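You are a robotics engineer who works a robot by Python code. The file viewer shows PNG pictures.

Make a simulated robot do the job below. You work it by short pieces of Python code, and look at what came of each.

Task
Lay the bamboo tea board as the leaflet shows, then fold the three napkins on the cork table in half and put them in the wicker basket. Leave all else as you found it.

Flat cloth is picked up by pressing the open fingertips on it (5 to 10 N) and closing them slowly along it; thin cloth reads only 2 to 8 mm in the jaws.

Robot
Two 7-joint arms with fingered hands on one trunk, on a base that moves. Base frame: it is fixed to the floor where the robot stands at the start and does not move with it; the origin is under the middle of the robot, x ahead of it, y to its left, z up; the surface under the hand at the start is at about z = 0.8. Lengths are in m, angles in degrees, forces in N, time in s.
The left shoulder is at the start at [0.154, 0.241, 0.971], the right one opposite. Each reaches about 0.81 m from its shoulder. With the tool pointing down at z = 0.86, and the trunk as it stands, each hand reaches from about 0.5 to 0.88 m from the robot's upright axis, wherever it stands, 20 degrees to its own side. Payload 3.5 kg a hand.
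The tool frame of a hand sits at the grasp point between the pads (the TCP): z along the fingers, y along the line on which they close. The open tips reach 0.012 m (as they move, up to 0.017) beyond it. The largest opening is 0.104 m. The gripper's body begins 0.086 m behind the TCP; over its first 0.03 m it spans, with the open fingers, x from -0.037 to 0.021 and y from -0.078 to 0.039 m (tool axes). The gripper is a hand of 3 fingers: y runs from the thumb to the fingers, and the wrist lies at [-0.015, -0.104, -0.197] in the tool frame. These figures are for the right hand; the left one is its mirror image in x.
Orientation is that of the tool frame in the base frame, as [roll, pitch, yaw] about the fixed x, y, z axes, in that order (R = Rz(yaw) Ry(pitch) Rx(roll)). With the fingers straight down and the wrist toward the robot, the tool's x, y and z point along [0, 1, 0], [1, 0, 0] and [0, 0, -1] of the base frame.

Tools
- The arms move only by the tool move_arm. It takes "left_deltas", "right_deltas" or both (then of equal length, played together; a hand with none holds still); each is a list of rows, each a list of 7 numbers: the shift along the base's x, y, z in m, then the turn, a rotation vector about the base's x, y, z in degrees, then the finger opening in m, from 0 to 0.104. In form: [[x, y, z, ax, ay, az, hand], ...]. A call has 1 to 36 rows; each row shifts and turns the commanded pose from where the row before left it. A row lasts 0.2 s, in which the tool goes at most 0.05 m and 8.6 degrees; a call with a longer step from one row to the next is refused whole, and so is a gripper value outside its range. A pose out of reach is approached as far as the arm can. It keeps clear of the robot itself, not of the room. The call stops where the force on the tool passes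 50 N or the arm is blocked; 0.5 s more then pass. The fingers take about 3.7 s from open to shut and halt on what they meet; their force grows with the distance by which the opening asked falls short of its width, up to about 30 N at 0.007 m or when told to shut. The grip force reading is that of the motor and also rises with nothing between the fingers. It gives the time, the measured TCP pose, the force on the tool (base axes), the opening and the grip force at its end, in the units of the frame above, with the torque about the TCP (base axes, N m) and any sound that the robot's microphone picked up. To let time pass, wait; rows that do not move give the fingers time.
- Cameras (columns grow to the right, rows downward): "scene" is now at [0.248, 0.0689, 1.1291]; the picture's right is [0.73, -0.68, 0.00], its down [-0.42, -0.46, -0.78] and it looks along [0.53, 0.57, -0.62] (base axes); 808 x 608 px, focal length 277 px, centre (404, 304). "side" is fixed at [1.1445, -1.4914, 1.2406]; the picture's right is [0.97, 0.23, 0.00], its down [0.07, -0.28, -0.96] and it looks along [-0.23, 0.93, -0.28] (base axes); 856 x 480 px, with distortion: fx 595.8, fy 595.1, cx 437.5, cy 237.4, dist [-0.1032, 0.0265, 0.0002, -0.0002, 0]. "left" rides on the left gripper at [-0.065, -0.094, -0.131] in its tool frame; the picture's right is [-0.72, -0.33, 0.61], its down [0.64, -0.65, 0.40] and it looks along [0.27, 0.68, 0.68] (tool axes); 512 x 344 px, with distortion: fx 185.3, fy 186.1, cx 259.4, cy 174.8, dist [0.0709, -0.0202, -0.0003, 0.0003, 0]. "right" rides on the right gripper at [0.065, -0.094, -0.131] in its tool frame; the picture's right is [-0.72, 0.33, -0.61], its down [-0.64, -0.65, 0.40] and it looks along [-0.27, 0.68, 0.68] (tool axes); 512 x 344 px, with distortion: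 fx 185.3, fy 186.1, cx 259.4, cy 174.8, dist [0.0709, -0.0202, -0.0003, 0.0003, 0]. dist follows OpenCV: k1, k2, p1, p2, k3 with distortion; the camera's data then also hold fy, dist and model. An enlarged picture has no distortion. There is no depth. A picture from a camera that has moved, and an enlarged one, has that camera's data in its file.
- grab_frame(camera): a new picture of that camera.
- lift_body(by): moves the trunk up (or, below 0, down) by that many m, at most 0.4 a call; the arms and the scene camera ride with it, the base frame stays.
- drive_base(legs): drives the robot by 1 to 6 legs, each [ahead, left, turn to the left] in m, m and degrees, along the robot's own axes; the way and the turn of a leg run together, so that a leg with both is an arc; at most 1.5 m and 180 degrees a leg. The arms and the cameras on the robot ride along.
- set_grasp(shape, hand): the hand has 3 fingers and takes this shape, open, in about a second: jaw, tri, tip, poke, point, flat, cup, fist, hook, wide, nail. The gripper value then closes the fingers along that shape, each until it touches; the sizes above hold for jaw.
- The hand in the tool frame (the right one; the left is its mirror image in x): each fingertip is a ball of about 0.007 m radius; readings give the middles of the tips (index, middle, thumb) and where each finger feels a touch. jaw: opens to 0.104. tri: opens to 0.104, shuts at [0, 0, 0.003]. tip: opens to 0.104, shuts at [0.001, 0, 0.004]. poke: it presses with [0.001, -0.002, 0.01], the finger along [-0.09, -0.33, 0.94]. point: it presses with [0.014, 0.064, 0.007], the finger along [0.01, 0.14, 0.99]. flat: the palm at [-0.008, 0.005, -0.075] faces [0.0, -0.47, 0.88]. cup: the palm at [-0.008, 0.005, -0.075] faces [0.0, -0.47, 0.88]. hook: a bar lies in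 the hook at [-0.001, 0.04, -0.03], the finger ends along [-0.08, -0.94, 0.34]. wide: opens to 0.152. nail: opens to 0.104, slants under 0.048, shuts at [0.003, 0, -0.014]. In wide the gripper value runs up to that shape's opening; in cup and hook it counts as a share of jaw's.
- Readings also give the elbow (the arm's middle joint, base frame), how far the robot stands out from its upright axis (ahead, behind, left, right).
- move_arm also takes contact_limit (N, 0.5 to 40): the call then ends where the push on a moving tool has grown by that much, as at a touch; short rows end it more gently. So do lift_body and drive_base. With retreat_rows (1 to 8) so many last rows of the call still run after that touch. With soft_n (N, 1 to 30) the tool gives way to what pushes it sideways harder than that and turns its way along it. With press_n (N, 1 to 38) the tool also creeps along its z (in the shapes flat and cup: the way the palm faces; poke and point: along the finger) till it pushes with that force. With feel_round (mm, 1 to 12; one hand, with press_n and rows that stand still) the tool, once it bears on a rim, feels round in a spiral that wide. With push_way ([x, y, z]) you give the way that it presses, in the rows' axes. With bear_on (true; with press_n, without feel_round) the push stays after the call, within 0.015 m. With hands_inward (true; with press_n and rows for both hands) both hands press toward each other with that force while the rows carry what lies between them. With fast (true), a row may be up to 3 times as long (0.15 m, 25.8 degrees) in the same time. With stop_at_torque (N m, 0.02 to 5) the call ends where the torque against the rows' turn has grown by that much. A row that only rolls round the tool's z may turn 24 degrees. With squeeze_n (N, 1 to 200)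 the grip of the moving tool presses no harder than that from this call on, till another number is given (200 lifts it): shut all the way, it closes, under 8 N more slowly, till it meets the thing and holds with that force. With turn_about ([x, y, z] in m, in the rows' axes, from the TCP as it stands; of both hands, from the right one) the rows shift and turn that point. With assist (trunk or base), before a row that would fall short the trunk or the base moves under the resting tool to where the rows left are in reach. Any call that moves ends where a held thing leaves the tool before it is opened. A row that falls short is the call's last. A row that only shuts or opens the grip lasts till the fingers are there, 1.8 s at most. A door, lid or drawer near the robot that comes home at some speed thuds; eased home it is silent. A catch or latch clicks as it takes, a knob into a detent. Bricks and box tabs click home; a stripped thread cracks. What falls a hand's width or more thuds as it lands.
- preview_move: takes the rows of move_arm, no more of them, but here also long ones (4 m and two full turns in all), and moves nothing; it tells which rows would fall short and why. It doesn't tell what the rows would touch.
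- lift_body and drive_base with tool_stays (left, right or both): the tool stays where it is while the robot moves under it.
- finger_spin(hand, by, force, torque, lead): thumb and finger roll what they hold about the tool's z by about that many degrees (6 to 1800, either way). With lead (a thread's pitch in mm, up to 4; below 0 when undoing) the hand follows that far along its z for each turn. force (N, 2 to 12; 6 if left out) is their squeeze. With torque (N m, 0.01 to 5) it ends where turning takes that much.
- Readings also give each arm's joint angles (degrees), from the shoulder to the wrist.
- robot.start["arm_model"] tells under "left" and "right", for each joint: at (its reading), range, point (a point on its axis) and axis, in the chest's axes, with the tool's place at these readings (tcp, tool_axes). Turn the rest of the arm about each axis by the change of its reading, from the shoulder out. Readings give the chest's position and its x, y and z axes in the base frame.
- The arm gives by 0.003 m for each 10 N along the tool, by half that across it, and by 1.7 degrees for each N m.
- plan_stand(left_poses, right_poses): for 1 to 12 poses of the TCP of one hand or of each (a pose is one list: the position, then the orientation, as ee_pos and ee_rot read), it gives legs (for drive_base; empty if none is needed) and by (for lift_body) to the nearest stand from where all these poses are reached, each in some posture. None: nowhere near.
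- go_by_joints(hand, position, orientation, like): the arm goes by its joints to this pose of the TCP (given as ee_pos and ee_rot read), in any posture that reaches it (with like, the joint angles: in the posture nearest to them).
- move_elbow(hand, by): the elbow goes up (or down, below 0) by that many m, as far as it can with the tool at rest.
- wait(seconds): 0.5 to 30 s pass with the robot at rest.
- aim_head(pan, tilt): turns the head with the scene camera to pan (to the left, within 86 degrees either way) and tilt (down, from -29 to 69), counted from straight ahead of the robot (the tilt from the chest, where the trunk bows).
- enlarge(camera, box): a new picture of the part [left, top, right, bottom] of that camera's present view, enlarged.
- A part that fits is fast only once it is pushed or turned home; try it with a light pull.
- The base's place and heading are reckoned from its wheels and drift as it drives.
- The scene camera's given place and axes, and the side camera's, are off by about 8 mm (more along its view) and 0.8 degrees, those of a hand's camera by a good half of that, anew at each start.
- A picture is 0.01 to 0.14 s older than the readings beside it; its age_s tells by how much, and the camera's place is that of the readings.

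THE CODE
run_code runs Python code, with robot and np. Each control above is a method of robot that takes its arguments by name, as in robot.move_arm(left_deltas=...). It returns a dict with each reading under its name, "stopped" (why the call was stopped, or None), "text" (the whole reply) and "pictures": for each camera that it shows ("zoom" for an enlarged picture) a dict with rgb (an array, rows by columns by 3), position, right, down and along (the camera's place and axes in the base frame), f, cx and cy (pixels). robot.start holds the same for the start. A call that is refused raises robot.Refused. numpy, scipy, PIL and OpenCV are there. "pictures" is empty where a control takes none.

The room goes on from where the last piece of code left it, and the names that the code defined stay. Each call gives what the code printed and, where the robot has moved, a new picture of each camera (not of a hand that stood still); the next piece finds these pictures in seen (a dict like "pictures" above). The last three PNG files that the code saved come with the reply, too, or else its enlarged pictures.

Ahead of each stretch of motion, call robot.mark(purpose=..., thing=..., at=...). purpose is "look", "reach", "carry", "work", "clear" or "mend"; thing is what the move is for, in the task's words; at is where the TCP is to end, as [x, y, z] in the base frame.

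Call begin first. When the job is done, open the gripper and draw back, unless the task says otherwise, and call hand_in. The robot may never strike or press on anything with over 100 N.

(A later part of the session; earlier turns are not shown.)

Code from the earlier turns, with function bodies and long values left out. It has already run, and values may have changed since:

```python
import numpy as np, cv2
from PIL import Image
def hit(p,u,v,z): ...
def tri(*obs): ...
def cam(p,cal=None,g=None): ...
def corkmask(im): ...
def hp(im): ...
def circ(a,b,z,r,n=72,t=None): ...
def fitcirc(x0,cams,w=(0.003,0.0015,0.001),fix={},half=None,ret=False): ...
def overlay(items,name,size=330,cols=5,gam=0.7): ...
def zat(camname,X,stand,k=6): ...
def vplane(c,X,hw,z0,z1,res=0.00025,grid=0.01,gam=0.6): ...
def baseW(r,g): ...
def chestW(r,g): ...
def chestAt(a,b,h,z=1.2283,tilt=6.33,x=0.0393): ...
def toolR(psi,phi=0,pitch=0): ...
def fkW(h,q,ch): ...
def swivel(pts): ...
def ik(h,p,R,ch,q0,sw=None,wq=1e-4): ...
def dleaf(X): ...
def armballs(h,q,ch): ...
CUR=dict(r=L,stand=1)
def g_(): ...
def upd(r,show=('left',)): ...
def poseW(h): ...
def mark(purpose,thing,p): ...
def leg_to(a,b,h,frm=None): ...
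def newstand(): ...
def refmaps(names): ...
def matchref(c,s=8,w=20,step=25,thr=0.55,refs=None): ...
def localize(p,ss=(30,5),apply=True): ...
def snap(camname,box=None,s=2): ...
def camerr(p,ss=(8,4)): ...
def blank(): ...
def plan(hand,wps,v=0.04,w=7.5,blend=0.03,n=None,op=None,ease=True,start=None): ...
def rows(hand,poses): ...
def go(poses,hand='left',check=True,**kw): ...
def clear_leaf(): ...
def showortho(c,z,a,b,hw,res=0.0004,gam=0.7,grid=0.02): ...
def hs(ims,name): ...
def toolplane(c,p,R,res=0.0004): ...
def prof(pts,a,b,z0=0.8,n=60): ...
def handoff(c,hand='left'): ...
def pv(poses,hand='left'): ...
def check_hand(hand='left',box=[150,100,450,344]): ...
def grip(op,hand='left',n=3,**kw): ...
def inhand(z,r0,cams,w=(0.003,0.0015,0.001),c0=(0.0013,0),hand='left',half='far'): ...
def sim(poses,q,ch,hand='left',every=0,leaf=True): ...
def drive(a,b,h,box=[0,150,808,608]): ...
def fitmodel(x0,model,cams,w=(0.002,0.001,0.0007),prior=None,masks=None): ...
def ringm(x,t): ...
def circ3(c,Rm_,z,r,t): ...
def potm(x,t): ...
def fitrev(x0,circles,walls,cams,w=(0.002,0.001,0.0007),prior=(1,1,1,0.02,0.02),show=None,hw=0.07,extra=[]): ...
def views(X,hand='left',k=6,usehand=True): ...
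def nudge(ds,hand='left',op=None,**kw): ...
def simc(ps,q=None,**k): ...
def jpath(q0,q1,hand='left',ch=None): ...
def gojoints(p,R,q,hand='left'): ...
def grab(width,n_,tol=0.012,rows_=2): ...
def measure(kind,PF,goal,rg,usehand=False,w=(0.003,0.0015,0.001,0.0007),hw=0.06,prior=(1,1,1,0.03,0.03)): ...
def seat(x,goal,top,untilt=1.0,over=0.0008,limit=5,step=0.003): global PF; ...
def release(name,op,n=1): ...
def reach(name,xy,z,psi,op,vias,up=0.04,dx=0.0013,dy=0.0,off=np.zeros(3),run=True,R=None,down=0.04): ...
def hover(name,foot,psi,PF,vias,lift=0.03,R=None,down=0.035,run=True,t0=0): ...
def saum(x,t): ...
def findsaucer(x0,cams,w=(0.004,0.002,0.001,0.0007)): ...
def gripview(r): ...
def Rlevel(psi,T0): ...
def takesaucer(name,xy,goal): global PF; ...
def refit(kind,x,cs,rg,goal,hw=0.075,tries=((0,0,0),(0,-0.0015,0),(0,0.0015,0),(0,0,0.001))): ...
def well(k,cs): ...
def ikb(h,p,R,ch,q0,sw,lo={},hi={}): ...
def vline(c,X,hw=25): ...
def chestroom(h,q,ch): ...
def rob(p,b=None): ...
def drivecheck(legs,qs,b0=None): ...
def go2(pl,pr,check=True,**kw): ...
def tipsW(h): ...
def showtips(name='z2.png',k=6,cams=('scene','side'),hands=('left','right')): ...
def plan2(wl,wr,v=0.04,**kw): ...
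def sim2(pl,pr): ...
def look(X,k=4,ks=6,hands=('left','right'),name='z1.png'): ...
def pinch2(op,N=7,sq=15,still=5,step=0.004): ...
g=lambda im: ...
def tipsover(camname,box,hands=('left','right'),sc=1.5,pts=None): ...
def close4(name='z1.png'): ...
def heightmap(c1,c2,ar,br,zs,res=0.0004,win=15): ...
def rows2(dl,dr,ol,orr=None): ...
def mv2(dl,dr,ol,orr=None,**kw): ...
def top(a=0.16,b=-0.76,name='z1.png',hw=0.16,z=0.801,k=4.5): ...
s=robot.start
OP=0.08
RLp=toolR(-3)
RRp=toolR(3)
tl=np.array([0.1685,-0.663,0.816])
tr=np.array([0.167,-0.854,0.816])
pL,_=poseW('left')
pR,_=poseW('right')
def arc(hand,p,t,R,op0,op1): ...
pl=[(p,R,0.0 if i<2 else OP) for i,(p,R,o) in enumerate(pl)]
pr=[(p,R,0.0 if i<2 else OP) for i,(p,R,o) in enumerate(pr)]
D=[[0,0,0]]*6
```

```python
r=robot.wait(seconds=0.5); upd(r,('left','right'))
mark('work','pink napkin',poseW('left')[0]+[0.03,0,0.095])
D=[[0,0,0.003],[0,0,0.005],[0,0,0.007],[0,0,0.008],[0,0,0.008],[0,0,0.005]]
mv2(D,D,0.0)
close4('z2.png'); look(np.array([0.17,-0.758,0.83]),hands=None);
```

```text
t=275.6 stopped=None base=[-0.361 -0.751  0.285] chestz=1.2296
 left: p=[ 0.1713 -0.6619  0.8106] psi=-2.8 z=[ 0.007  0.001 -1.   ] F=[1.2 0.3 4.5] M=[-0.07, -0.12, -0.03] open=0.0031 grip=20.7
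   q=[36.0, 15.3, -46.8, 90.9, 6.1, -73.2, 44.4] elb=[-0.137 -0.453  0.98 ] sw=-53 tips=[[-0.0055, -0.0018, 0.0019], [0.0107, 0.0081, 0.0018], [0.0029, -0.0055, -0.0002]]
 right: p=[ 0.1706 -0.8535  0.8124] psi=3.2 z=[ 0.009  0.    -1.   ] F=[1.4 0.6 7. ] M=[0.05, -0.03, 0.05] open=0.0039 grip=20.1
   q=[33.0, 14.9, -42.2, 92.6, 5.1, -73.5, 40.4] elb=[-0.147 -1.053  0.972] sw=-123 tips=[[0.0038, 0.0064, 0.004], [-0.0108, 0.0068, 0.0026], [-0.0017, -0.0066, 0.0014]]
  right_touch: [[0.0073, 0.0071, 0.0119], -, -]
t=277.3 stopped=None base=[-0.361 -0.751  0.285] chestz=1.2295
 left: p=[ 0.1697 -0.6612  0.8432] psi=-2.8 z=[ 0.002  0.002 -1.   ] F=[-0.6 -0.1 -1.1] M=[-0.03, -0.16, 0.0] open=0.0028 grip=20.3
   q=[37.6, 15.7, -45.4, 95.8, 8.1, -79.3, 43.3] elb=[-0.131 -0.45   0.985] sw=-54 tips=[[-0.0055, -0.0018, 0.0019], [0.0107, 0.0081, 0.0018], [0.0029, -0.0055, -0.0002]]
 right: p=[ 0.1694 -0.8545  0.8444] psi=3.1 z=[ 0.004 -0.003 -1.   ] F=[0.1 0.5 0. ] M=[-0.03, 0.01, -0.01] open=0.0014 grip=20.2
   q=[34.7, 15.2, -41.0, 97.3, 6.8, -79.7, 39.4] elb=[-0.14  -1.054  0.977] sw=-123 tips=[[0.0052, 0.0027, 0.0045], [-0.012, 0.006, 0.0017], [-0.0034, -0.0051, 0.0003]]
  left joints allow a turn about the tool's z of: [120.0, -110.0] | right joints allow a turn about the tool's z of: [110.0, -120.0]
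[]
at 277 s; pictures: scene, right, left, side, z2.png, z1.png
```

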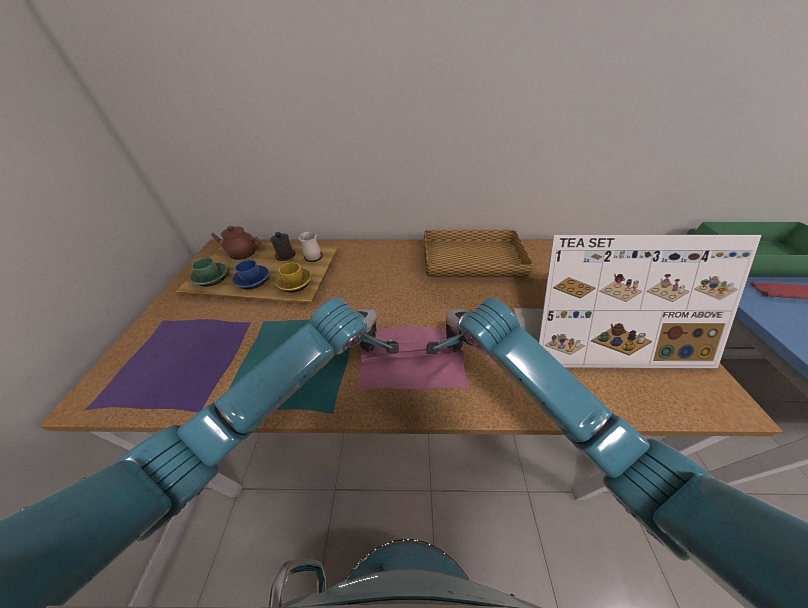

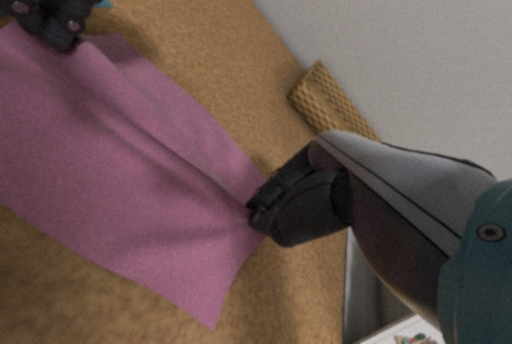

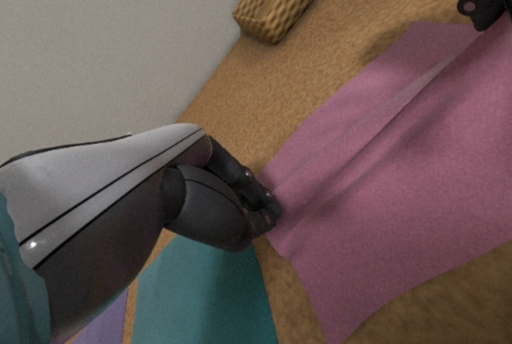

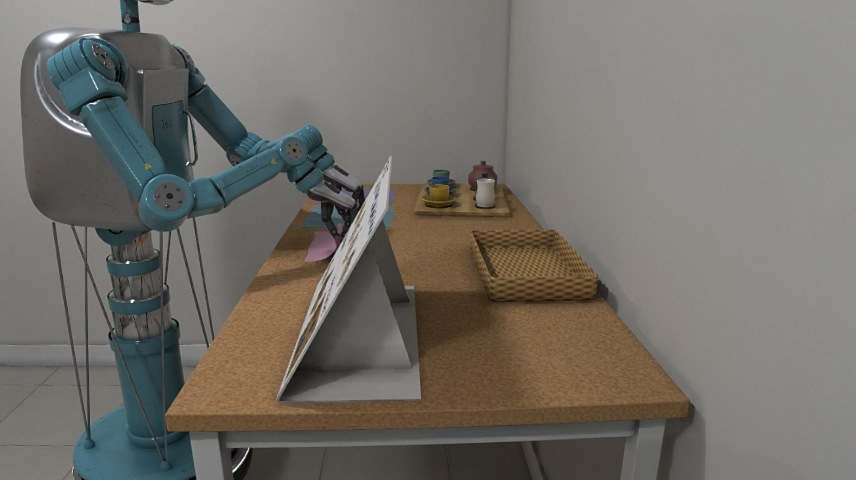

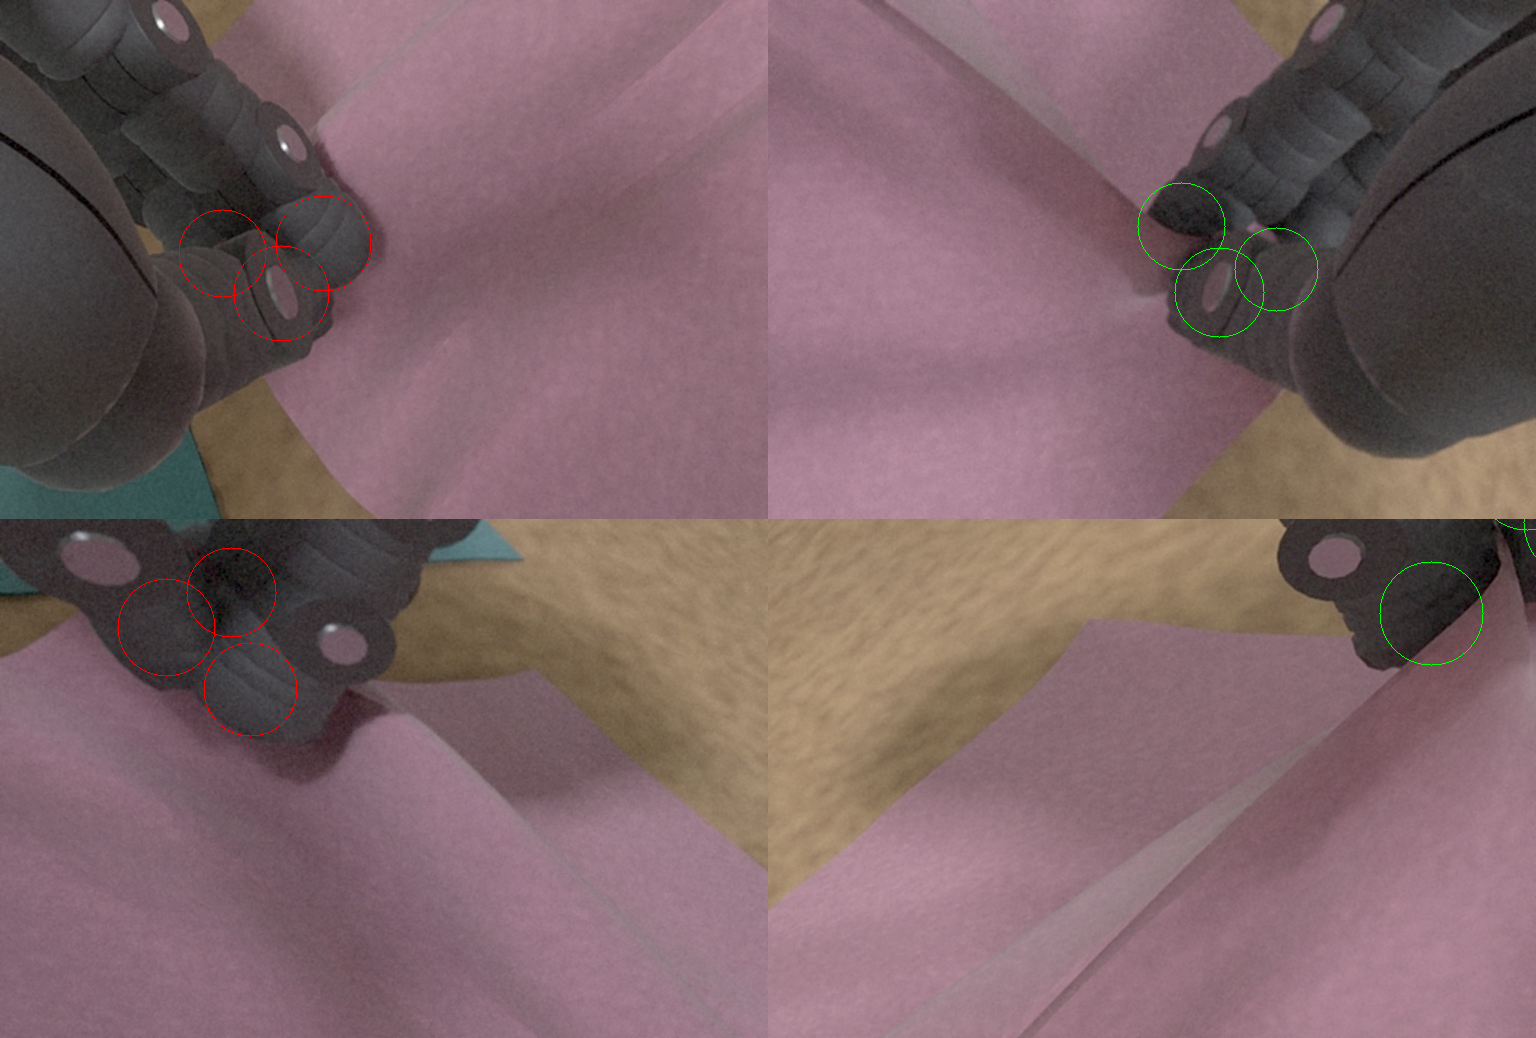

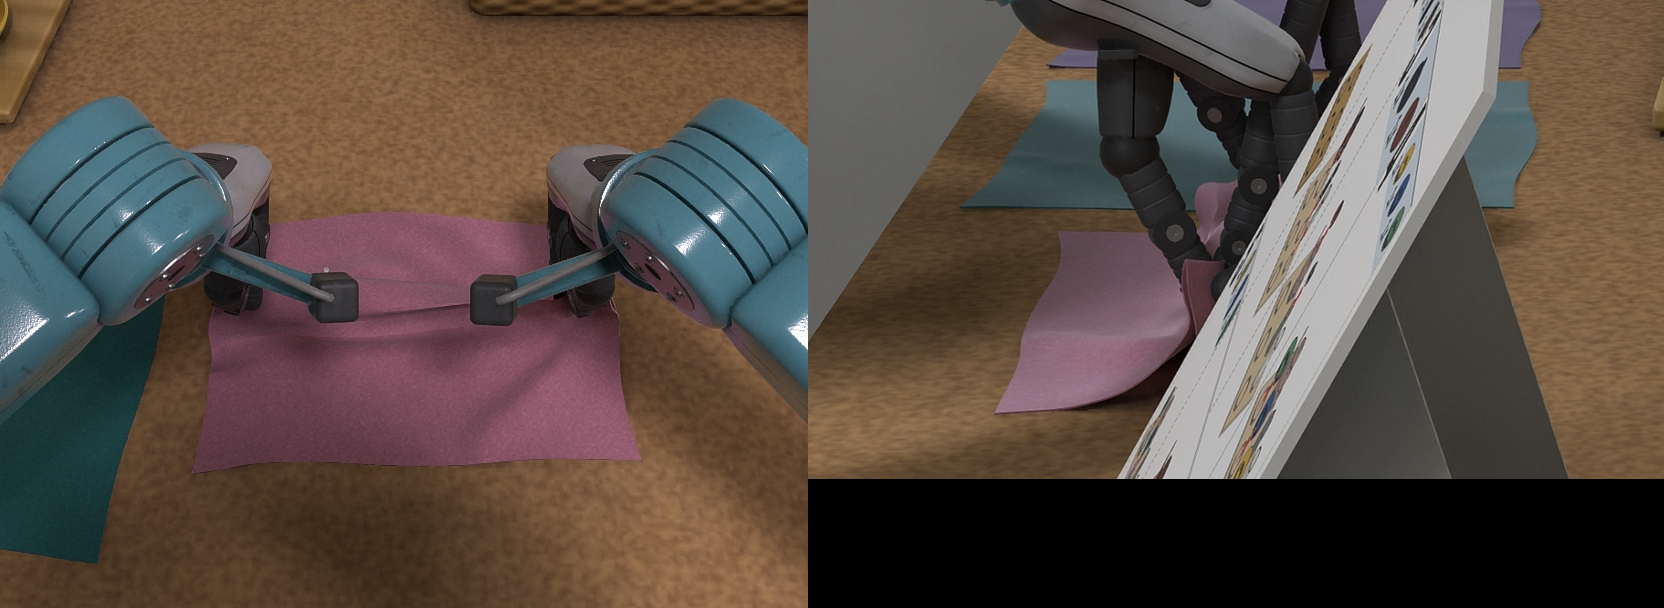

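```python
D=[[0,0,z] for z in (0.008,0.014,0.016,0.016,0.016,0.012,0.008)]
mv2(D,D,0.0)
close4('z2.png'); look(np.array([0.17,-0.758,0.87]),hands=None,ks=5);
```

```text
t=279.2 stopped=None base=[-0.361 -0.751  0.285] chestz=1.2295
 left: p=[ 0.1701 -0.6612  0.9336] psi=-2.8 z=[ 0.002  0.002 -1.   ] F=[ 0.5 -0.2 -1.6] M=[-0.03, -0.03, -0.01] open=0.0028 grip=19.4
   q=[44.4, 14.6, -41.4, 104.4, 12.9, -94.1, 40.9] elb=[-0.102 -0.454  1.007] sw=-55 tips=[[-0.0055, -0.0018, 0.0019], [0.0107, 0.0081, 0.0018], [0.0029, -0.0055, -0.0002]]
 right: p=[ 0.169  -0.8545  0.9348] psi=3.1 z=[ 0.004 -0.003 -1.   ] F=[-0.1  0.2 -0.5] M=[0.03, -0.04, -0.01] open=0.0014 grip=20.0
   q=[41.7, 14.0, -37.3, 106.0, 11.4, -94.9, 37.2] elb=[-0.109 -1.049  0.999] sw=-122 tips=[[0.0052, 0.0027, 0.0045], [-0.012, 0.006, 0.0017], [-0.0027, -0.0038, 0.0011]]
  left joints allow a turn about the tool's z of: [140.0, -60.0] | right joints allow a turn about the tool's z of: [60.0, -140.0]
[]
at 280 s; pictures: scene, right, left, side, z2.png, z1.png
```

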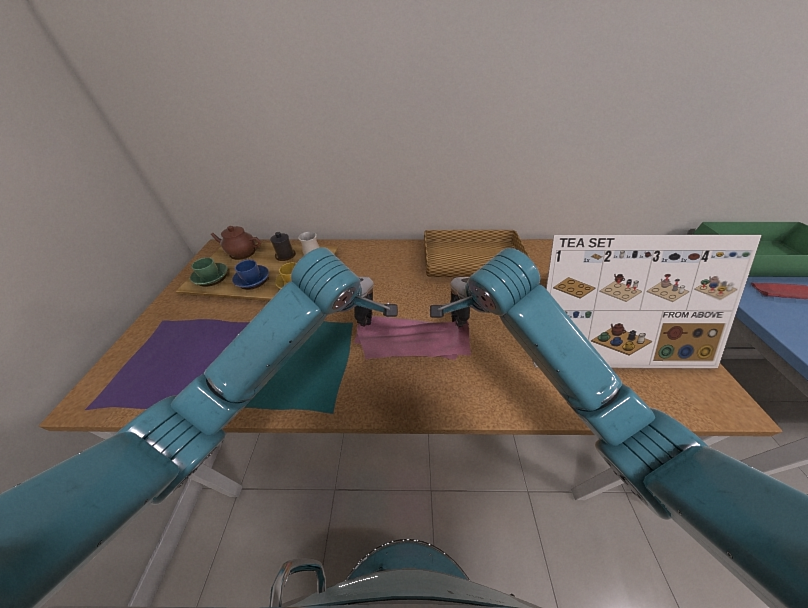

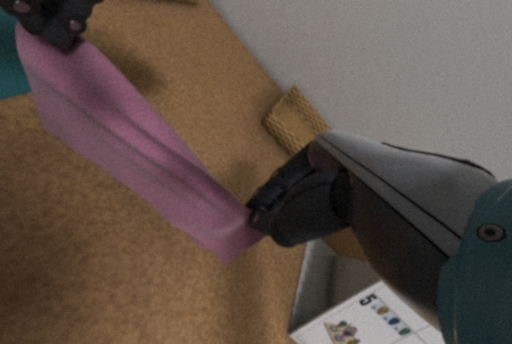

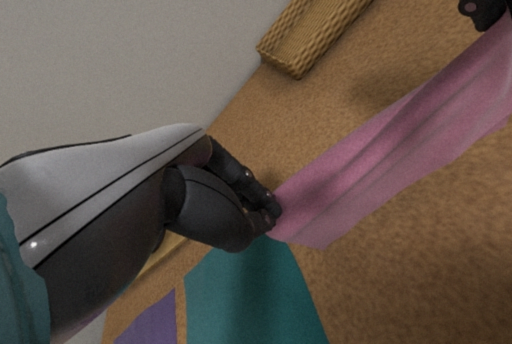

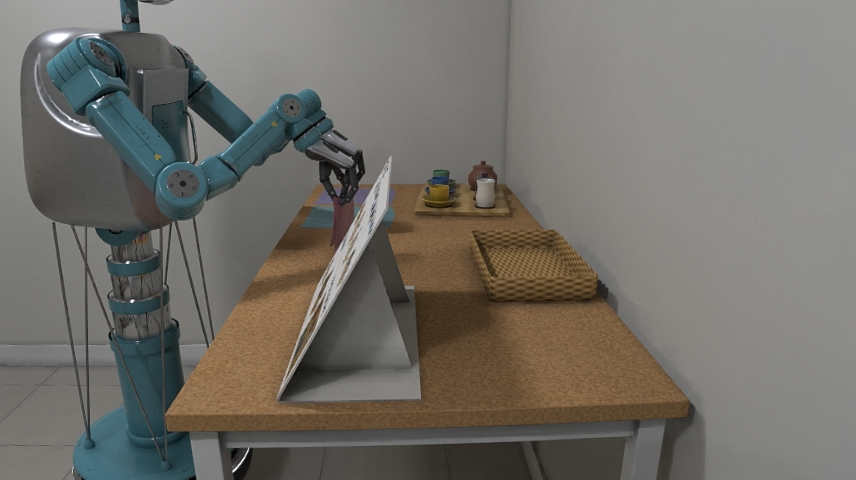

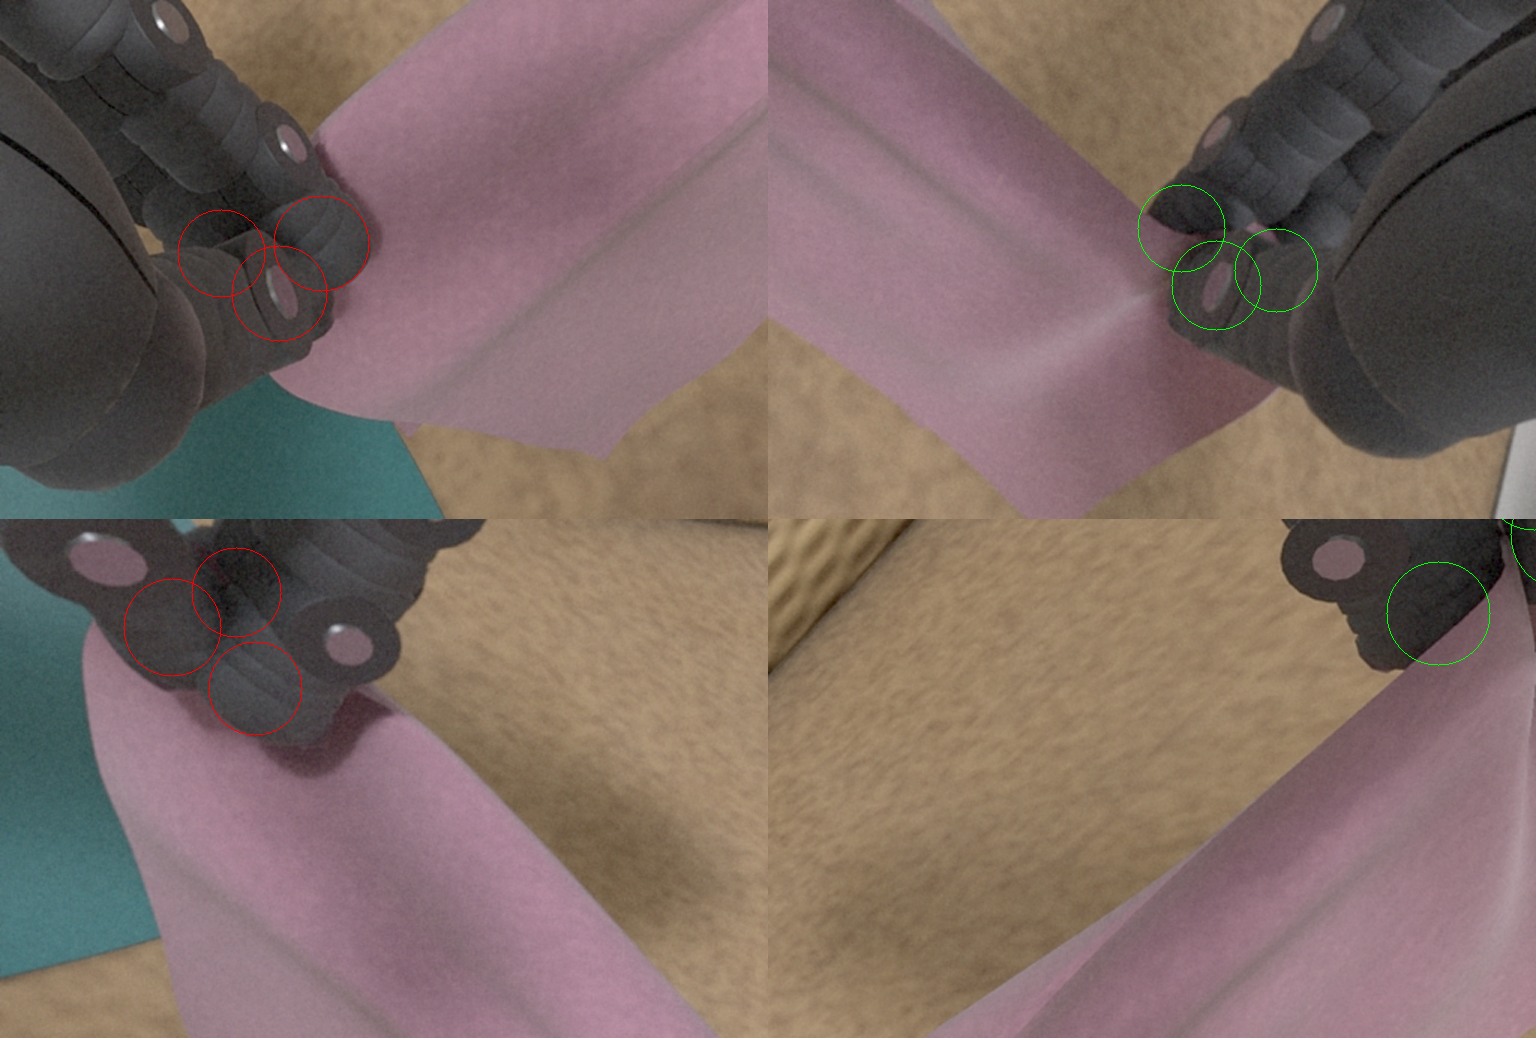

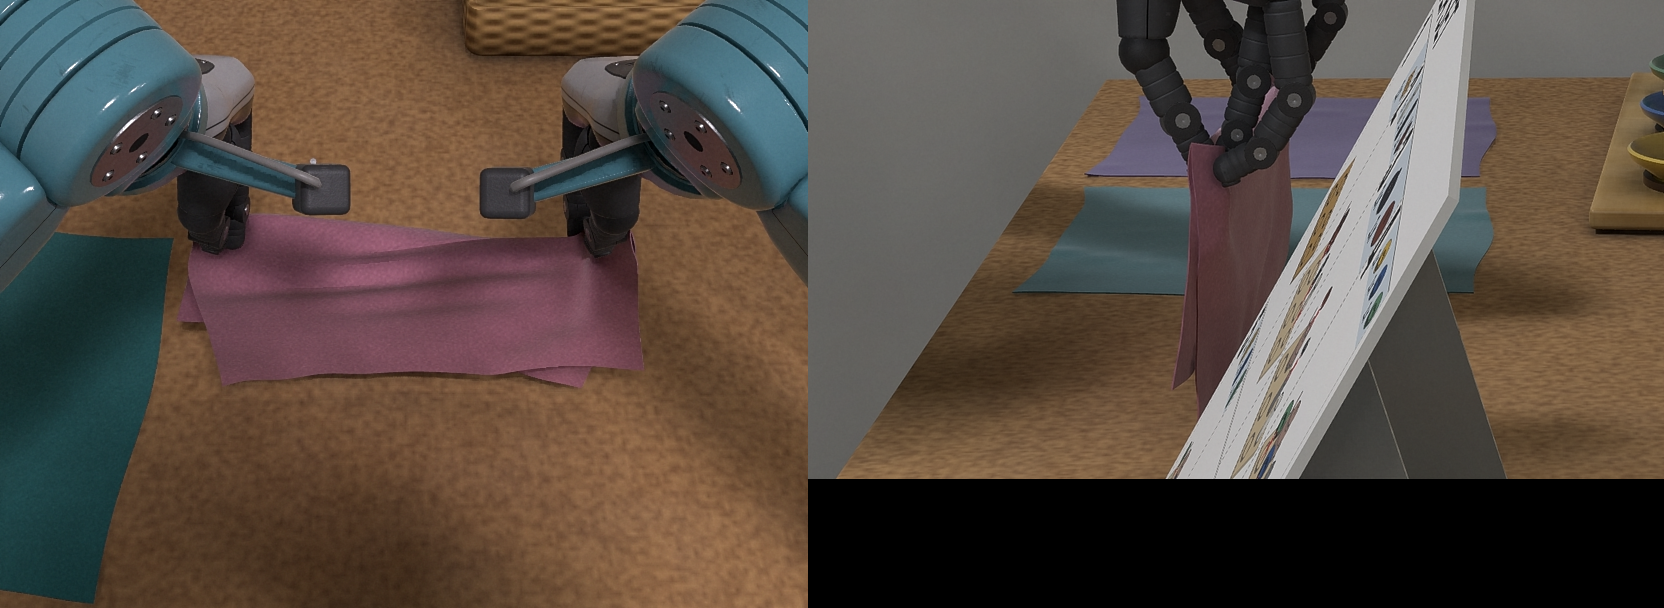

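```python
cS,cD=look(np.array([0.17,-0.758,0.87]),hands=None,ks=5)
HL=snap('left',[230,0,512,300],3); HR=snap('right',[0,0,282,300],3); cL=cam(HL); cR=cam(HR)
hs([g(HL['rgb']),g(HR['rgb'])],'z2.png'); blank()
for nm,(u,v) in dict(FL=(222,384),BL=(179,321),FR=(644,370),BR=(585,387)).items():
    print(nm,[np.round(hit(cS,u,v,z),3) for z in (0.80,0.82,0.84)])
print('FR',tri((cS,644,370),(cD,1172-808,389)))
```

```text
FL [array([ 0.164, -0.648,  0.8  ]), array([ 0.15 , -0.651,  0.82 ]), array([ 0.137, -0.655,  0.84 ])]
BL [array([ 0.211, -0.615,  0.8  ]), array([ 0.196, -0.62 ,  0.82 ]), array([ 0.181, -0.625,  0.84 ])]
FR [array([ 0.175, -0.905,  0.8  ]), array([ 0.162, -0.9  ,  0.82 ]), array([ 0.148, -0.894,  0.84 ])]
BR [array([ 0.163, -0.868,  0.8  ]), array([ 0.15 , -0.864,  0.82 ]), array([ 0.136, -0.859,  0.84 ])]
FR (array([ 0.1495, -0.895 ,  0.8378]), [0.0001, 0.0001])
at 280 s; pictures: z1.png, z2.png, z0.png
```

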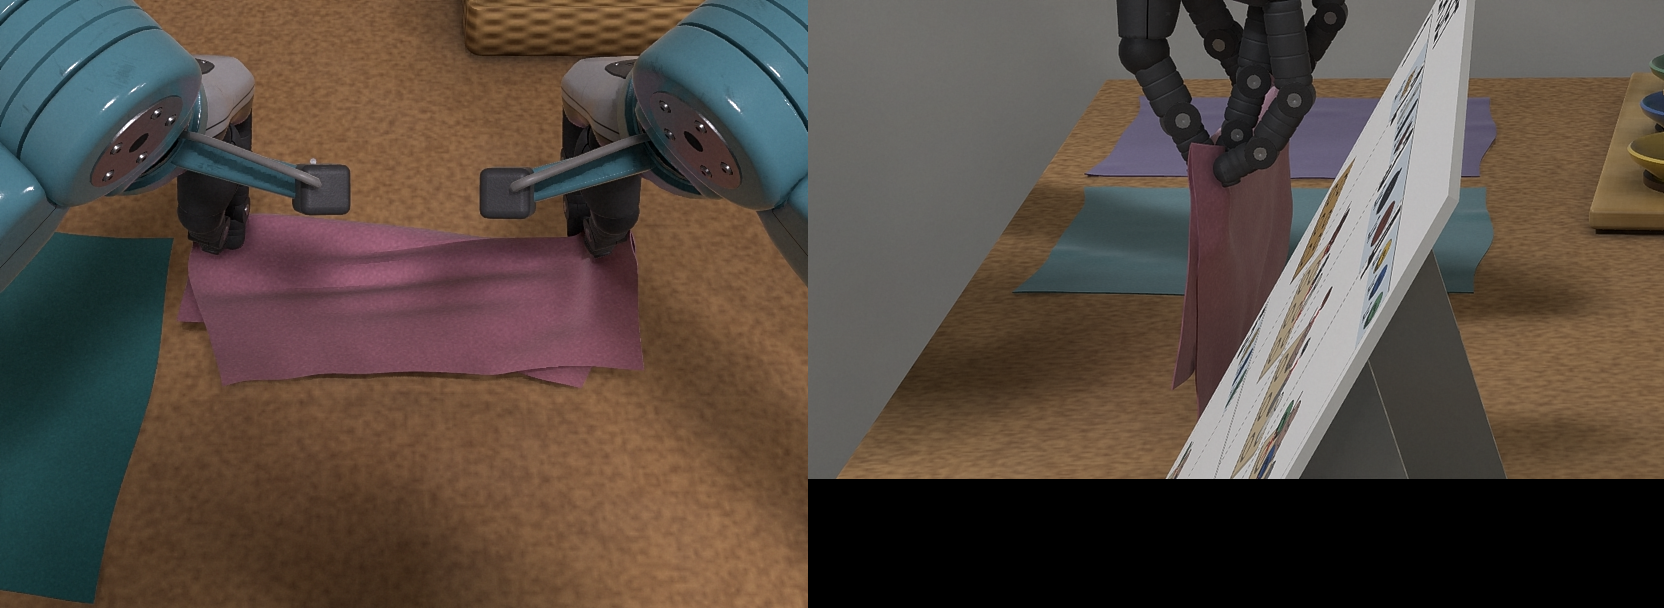

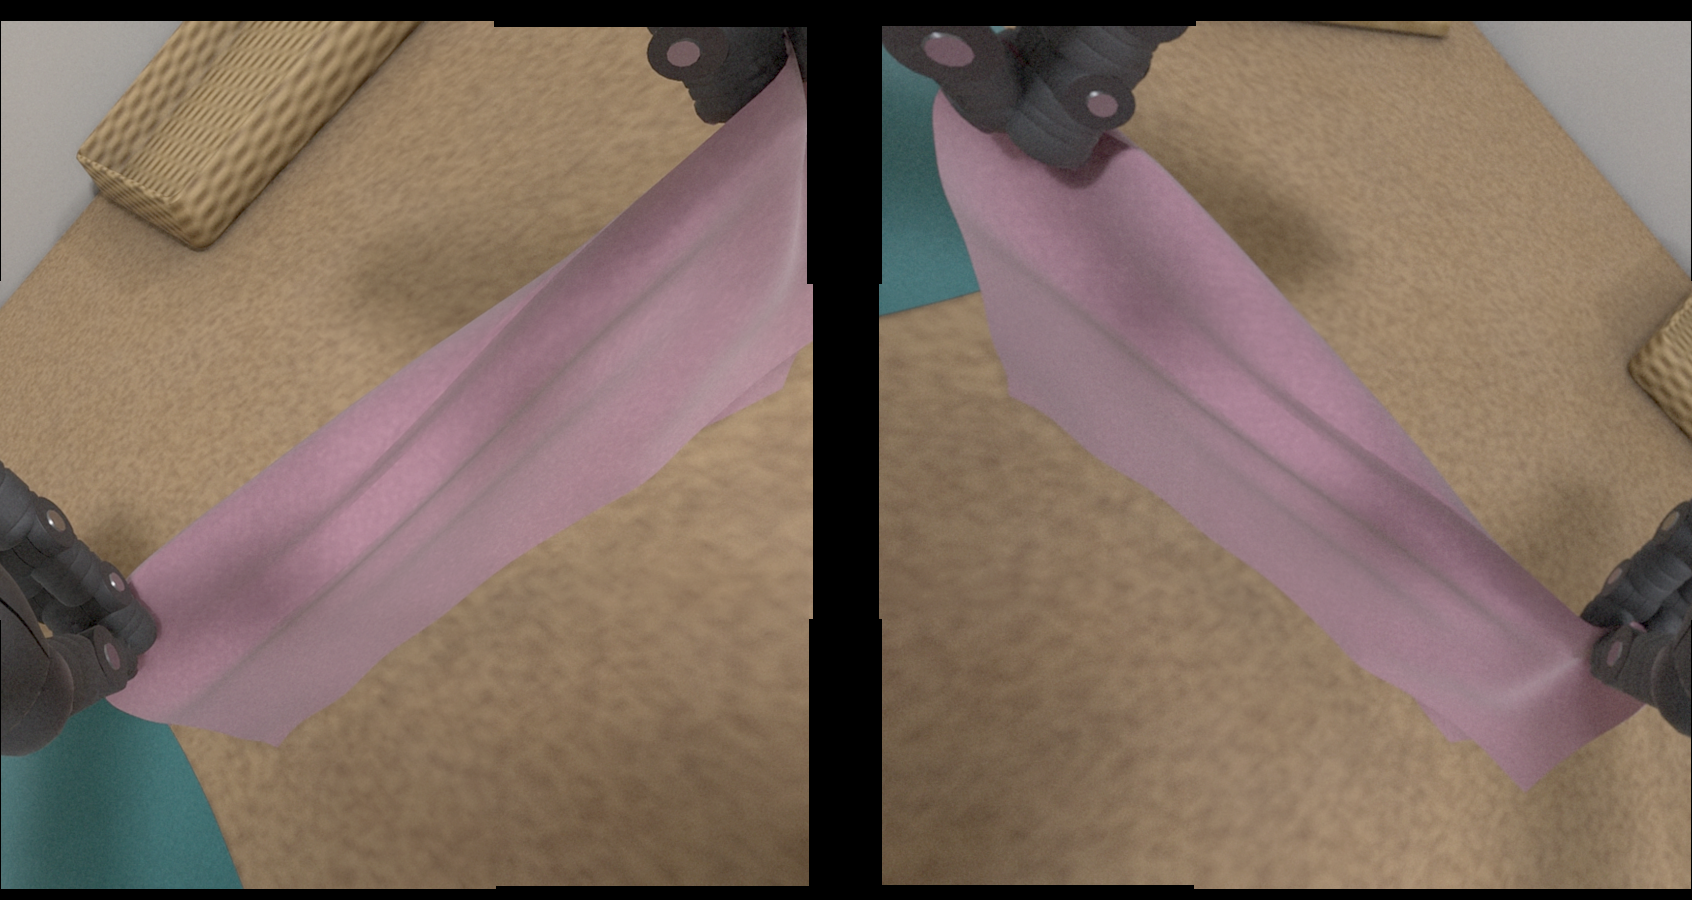

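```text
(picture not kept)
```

```python
w0=HL['rgb'].shape[1]
print('FL',tri((cS,222,384),(cL,279,746),(cR,1010-w0,395)))
print('BR',tri((cS,585,387),(cL,783,386),(cR,1450-w0,742)))
print('FR',tri((cS,644,370),(cR,1527-w0,791),(cD,1172-808,389)))
print('BL',[np.round(hit(cS,179,321,z),3) for z in (0.83,0.84,0.85,0.86)])
print(poseW('left')[0],poseW('right')[0]); print(CUR['r']['t'])
z=zat('side',np.array([0.17,-0.80,0.88]),-1,k=7); Image.fromarray(g(z['rgb'])).save('z1.png')
```

```text
FL (array([ 0.1599, -0.6498,  0.8051]), [0.001, 0.001, 0.0001])
BR (array([ 0.157 , -0.865 ,  0.8083]), [0.0011, 0.0002, 0.0013])
FR (array([ 0.1499, -0.8952,  0.8379]), [0.0005, 0.0007, 0.0002])
BL [array([ 0.188, -0.622,  0.83 ]), array([ 0.181, -0.625,  0.84 ]), array([ 0.174, -0.627,  0.85 ]), array([ 0.166, -0.629,  0.86 ])]
[ 0.1701 -0.6612  0.9336] [ 0.169  -0.8545  0.9348]
279.2
at 280 s; pictures: z1.png
```

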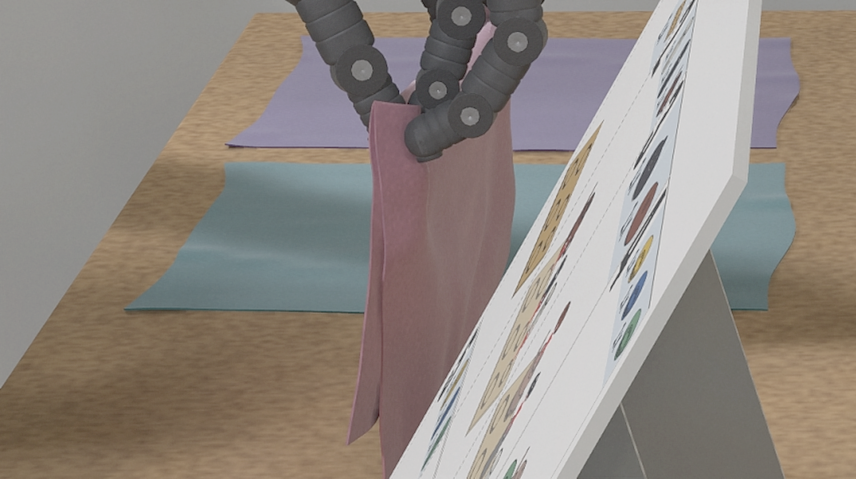

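```python
pL,RL0=poseW('left'); pR,RR0=poseW('right')
def lay(p,R,b=0): return [(p+[0.022,0,-0.012],R),(p+[0.075,b/2,-0.062],R),(np.array([p[0]+0.124,p[1]+b,0.821]),R)]
pl,pr=plan2(lay(pL,RL0),lay(pR,RR0),v=[0.010,0.014,0.012],blend=0.008,op=0.0); sim2(pl,pr); print(len(pl))
mark('work','pink napkin',pl[-1][0]); go2(pl,pr)
close4('z2.png'); top(a=0.22);
```

```text
sim end q [ 55.   2. -43.  50.  13. -57.  32.] sw -55 err 0.0 leaf 0.303 max b -0.4 min elbow z 1.008
sim end q [ 53.   3. -39.  53.  12. -58.  30.] sw -122 err 0.0 leaf 0.131 max b -0.766 min elbow z 0.999
16
t=283.6 stopped=None base=[-0.361 -0.751  0.285] chestz=1.2295
 left: p=[ 0.2943 -0.6618  0.8206] psi=-2.9 z=[ 0.     0.002 -1.   ] F=[-0.5  0.1 -0.9] M=[-0.06, -0.13, -0.02] open=0.0028 grip=20.7
   q=[55.4, 2.4, -42.9, 49.9, 13.5, -56.8, 32.2] elb=[-0.059 -0.519  1.046] sw=-55 tips=[[-0.0055, -0.0018, 0.0019], [0.0107, 0.0081, 0.0018], [0.0029, -0.0055, -0.0002]]
 right: p=[ 0.2933 -0.8546  0.8199] psi=3.1 z=[ 0.    -0.003 -1.   ] F=[-0.4  0.1  0. ] M=[0.01, -0.04, 0.01] open=0.0014 grip=20.5
   q=[53.0, 2.8, -37.9, 52.4, 11.2, -58.0, 28.9] elb=[-0.065 -0.99   1.037] sw=-121 tips=[[0.0052, 0.0027, 0.0045], [-0.012, 0.006, 0.0017], [-0.0029, -0.0054, 0.001]]
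  left joints allow a turn about the tool's z of: [40.0, -40.0] | right joints allow a turn about the tool's z of: [40.0, -40.0]
at 284 s; pictures: scene, right, left, side, z2.png, z1.png
```

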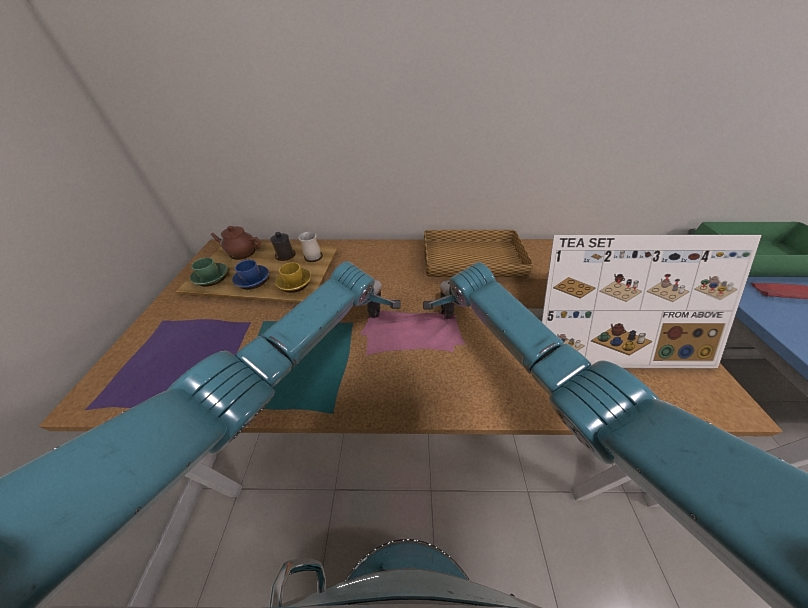

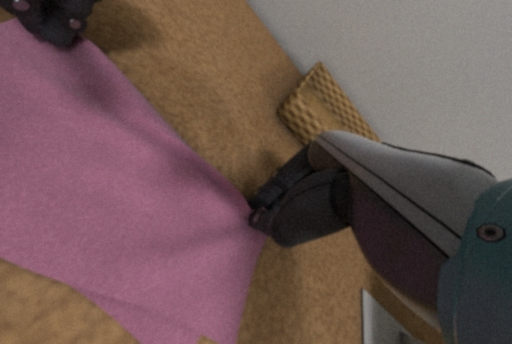

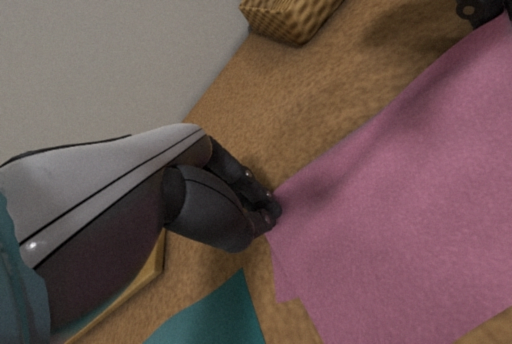

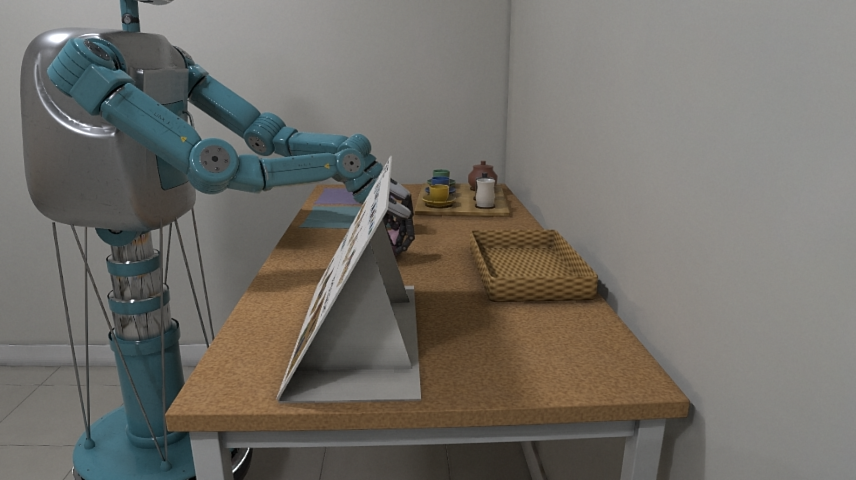

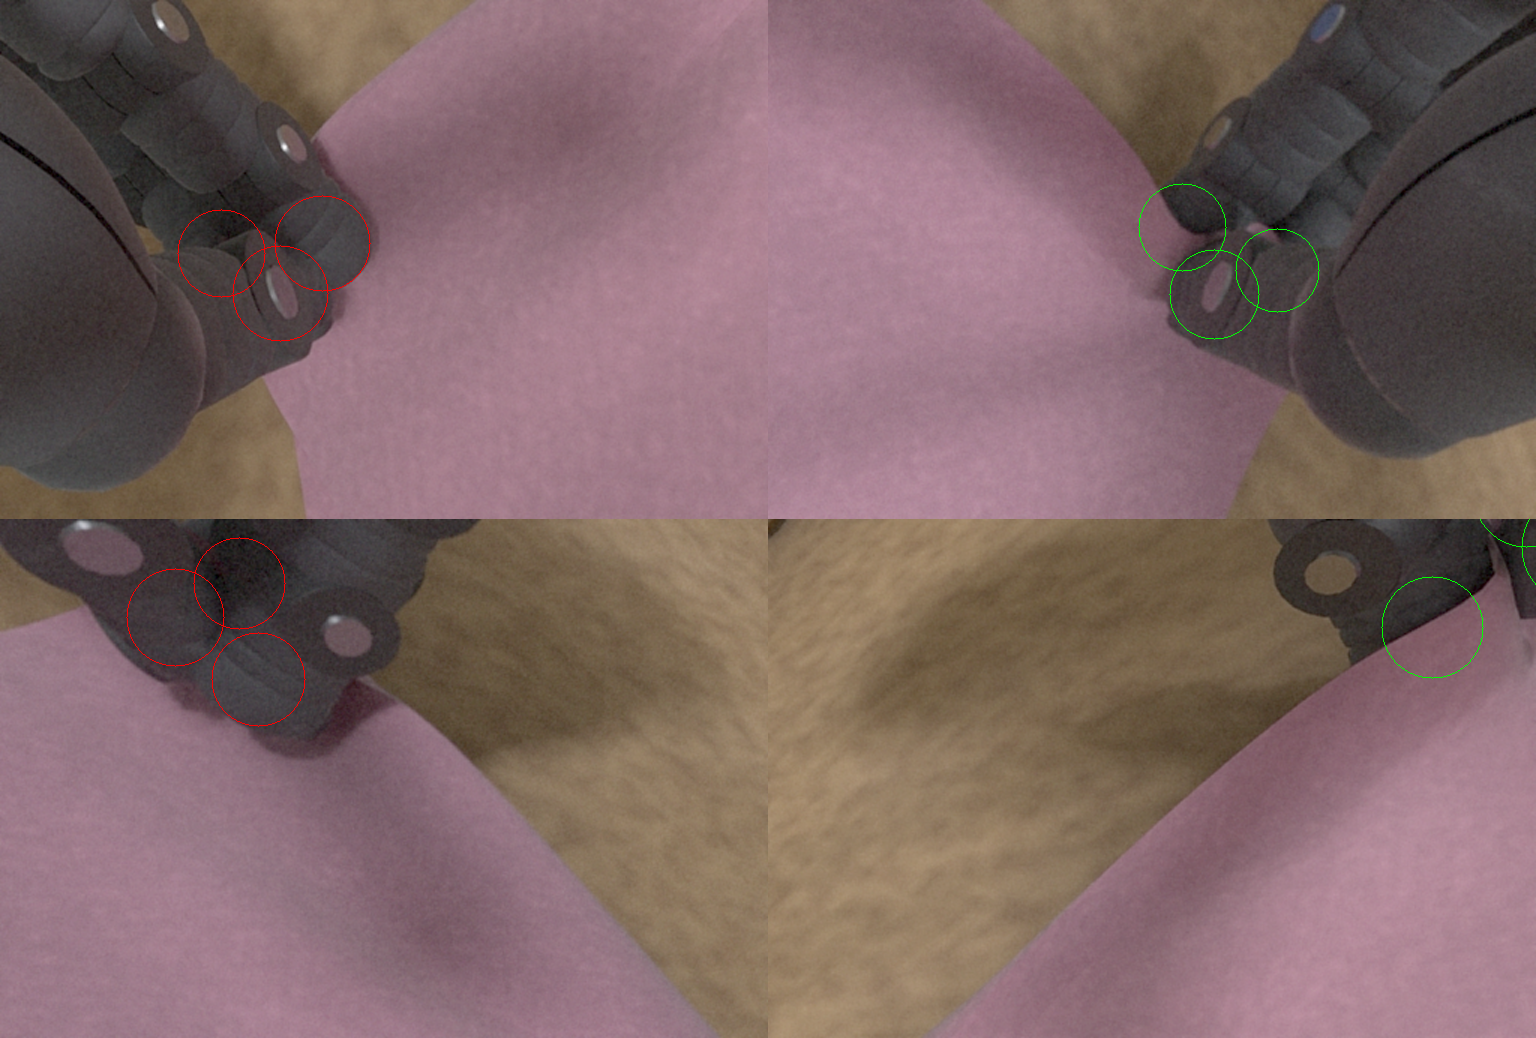

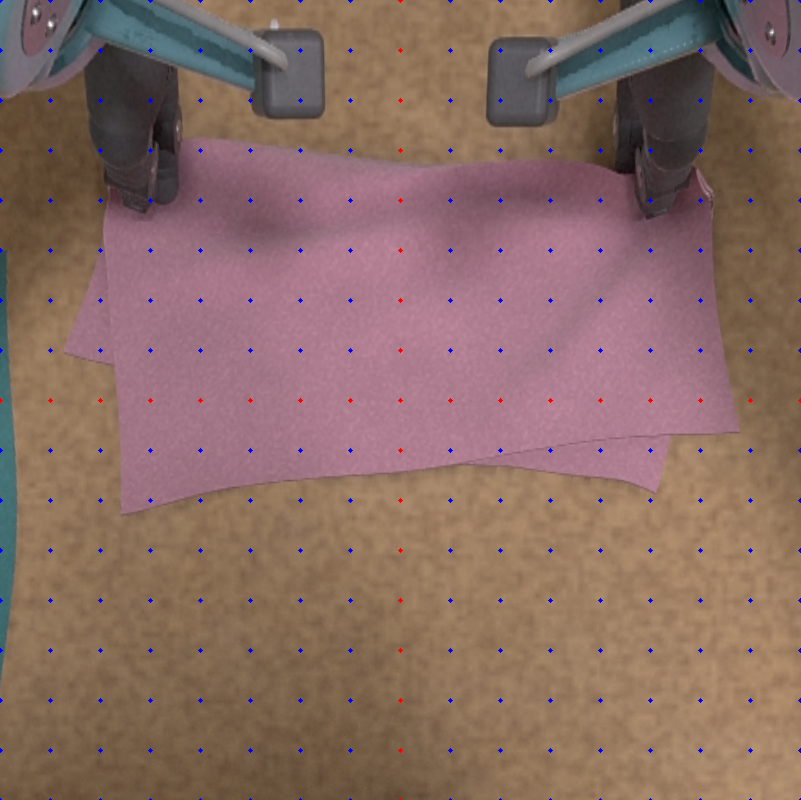

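```python
mark('clear','pink napkin',poseW('left')[0]+[0,0,0.03])
D=[[0,0,0],[0,0,0.004],[0,0,0.009],[0,0,0.011],[0,0,0.006]]
mv2(D,D,0.03)
close4('z2.png'); top(a=0.22);
```

```text
t=285.8 stopped=None base=[-0.361 -0.751  0.285] chestz=1.2295
 left: p=[ 0.2937 -0.6613  0.851 ] psi=-2.8 z=[ 0.002  0.003 -1.   ] F=[-0.5  0.2 -0.6] M=[-0.05, -0.08, -0.01] open=0.03 grip=0.0
   q=[55.9, 3.9, -42.1, 56.3, 14.1, -62.7, 32.1] elb=[-0.058 -0.51   1.048] sw=-55 tips=[[-0.0062, 0.0225, 0.0043], [0.0109, 0.0221, 0.0039], [0.0002, -0.023, 0.0029]]
 right: p=[ 0.2931 -0.8544  0.8509] psi=3.1 z=[ 0.004 -0.003 -1.   ] F=[ 0.4 -0.2 -0.2] M=[0.02, 0.03, 0.01] open=0.0308 grip=0.0
   q=[53.6, 4.0, -37.1, 58.5, 11.8, -63.7, 28.7] elb=[-0.062 -0.997  1.039] sw=-121 tips=[[0.0059, 0.0222, 0.0043], [-0.0114, 0.0223, 0.004], [-0.0004, -0.0224, 0.0019]]
  left joints allow a turn about the tool's z of: [50.0, -40.0] | right joints allow a turn about the tool's z of: [50.0, -50.0]
[]
at 286 s; pictures: scene, right, left, side, z2.png, z1.png
```

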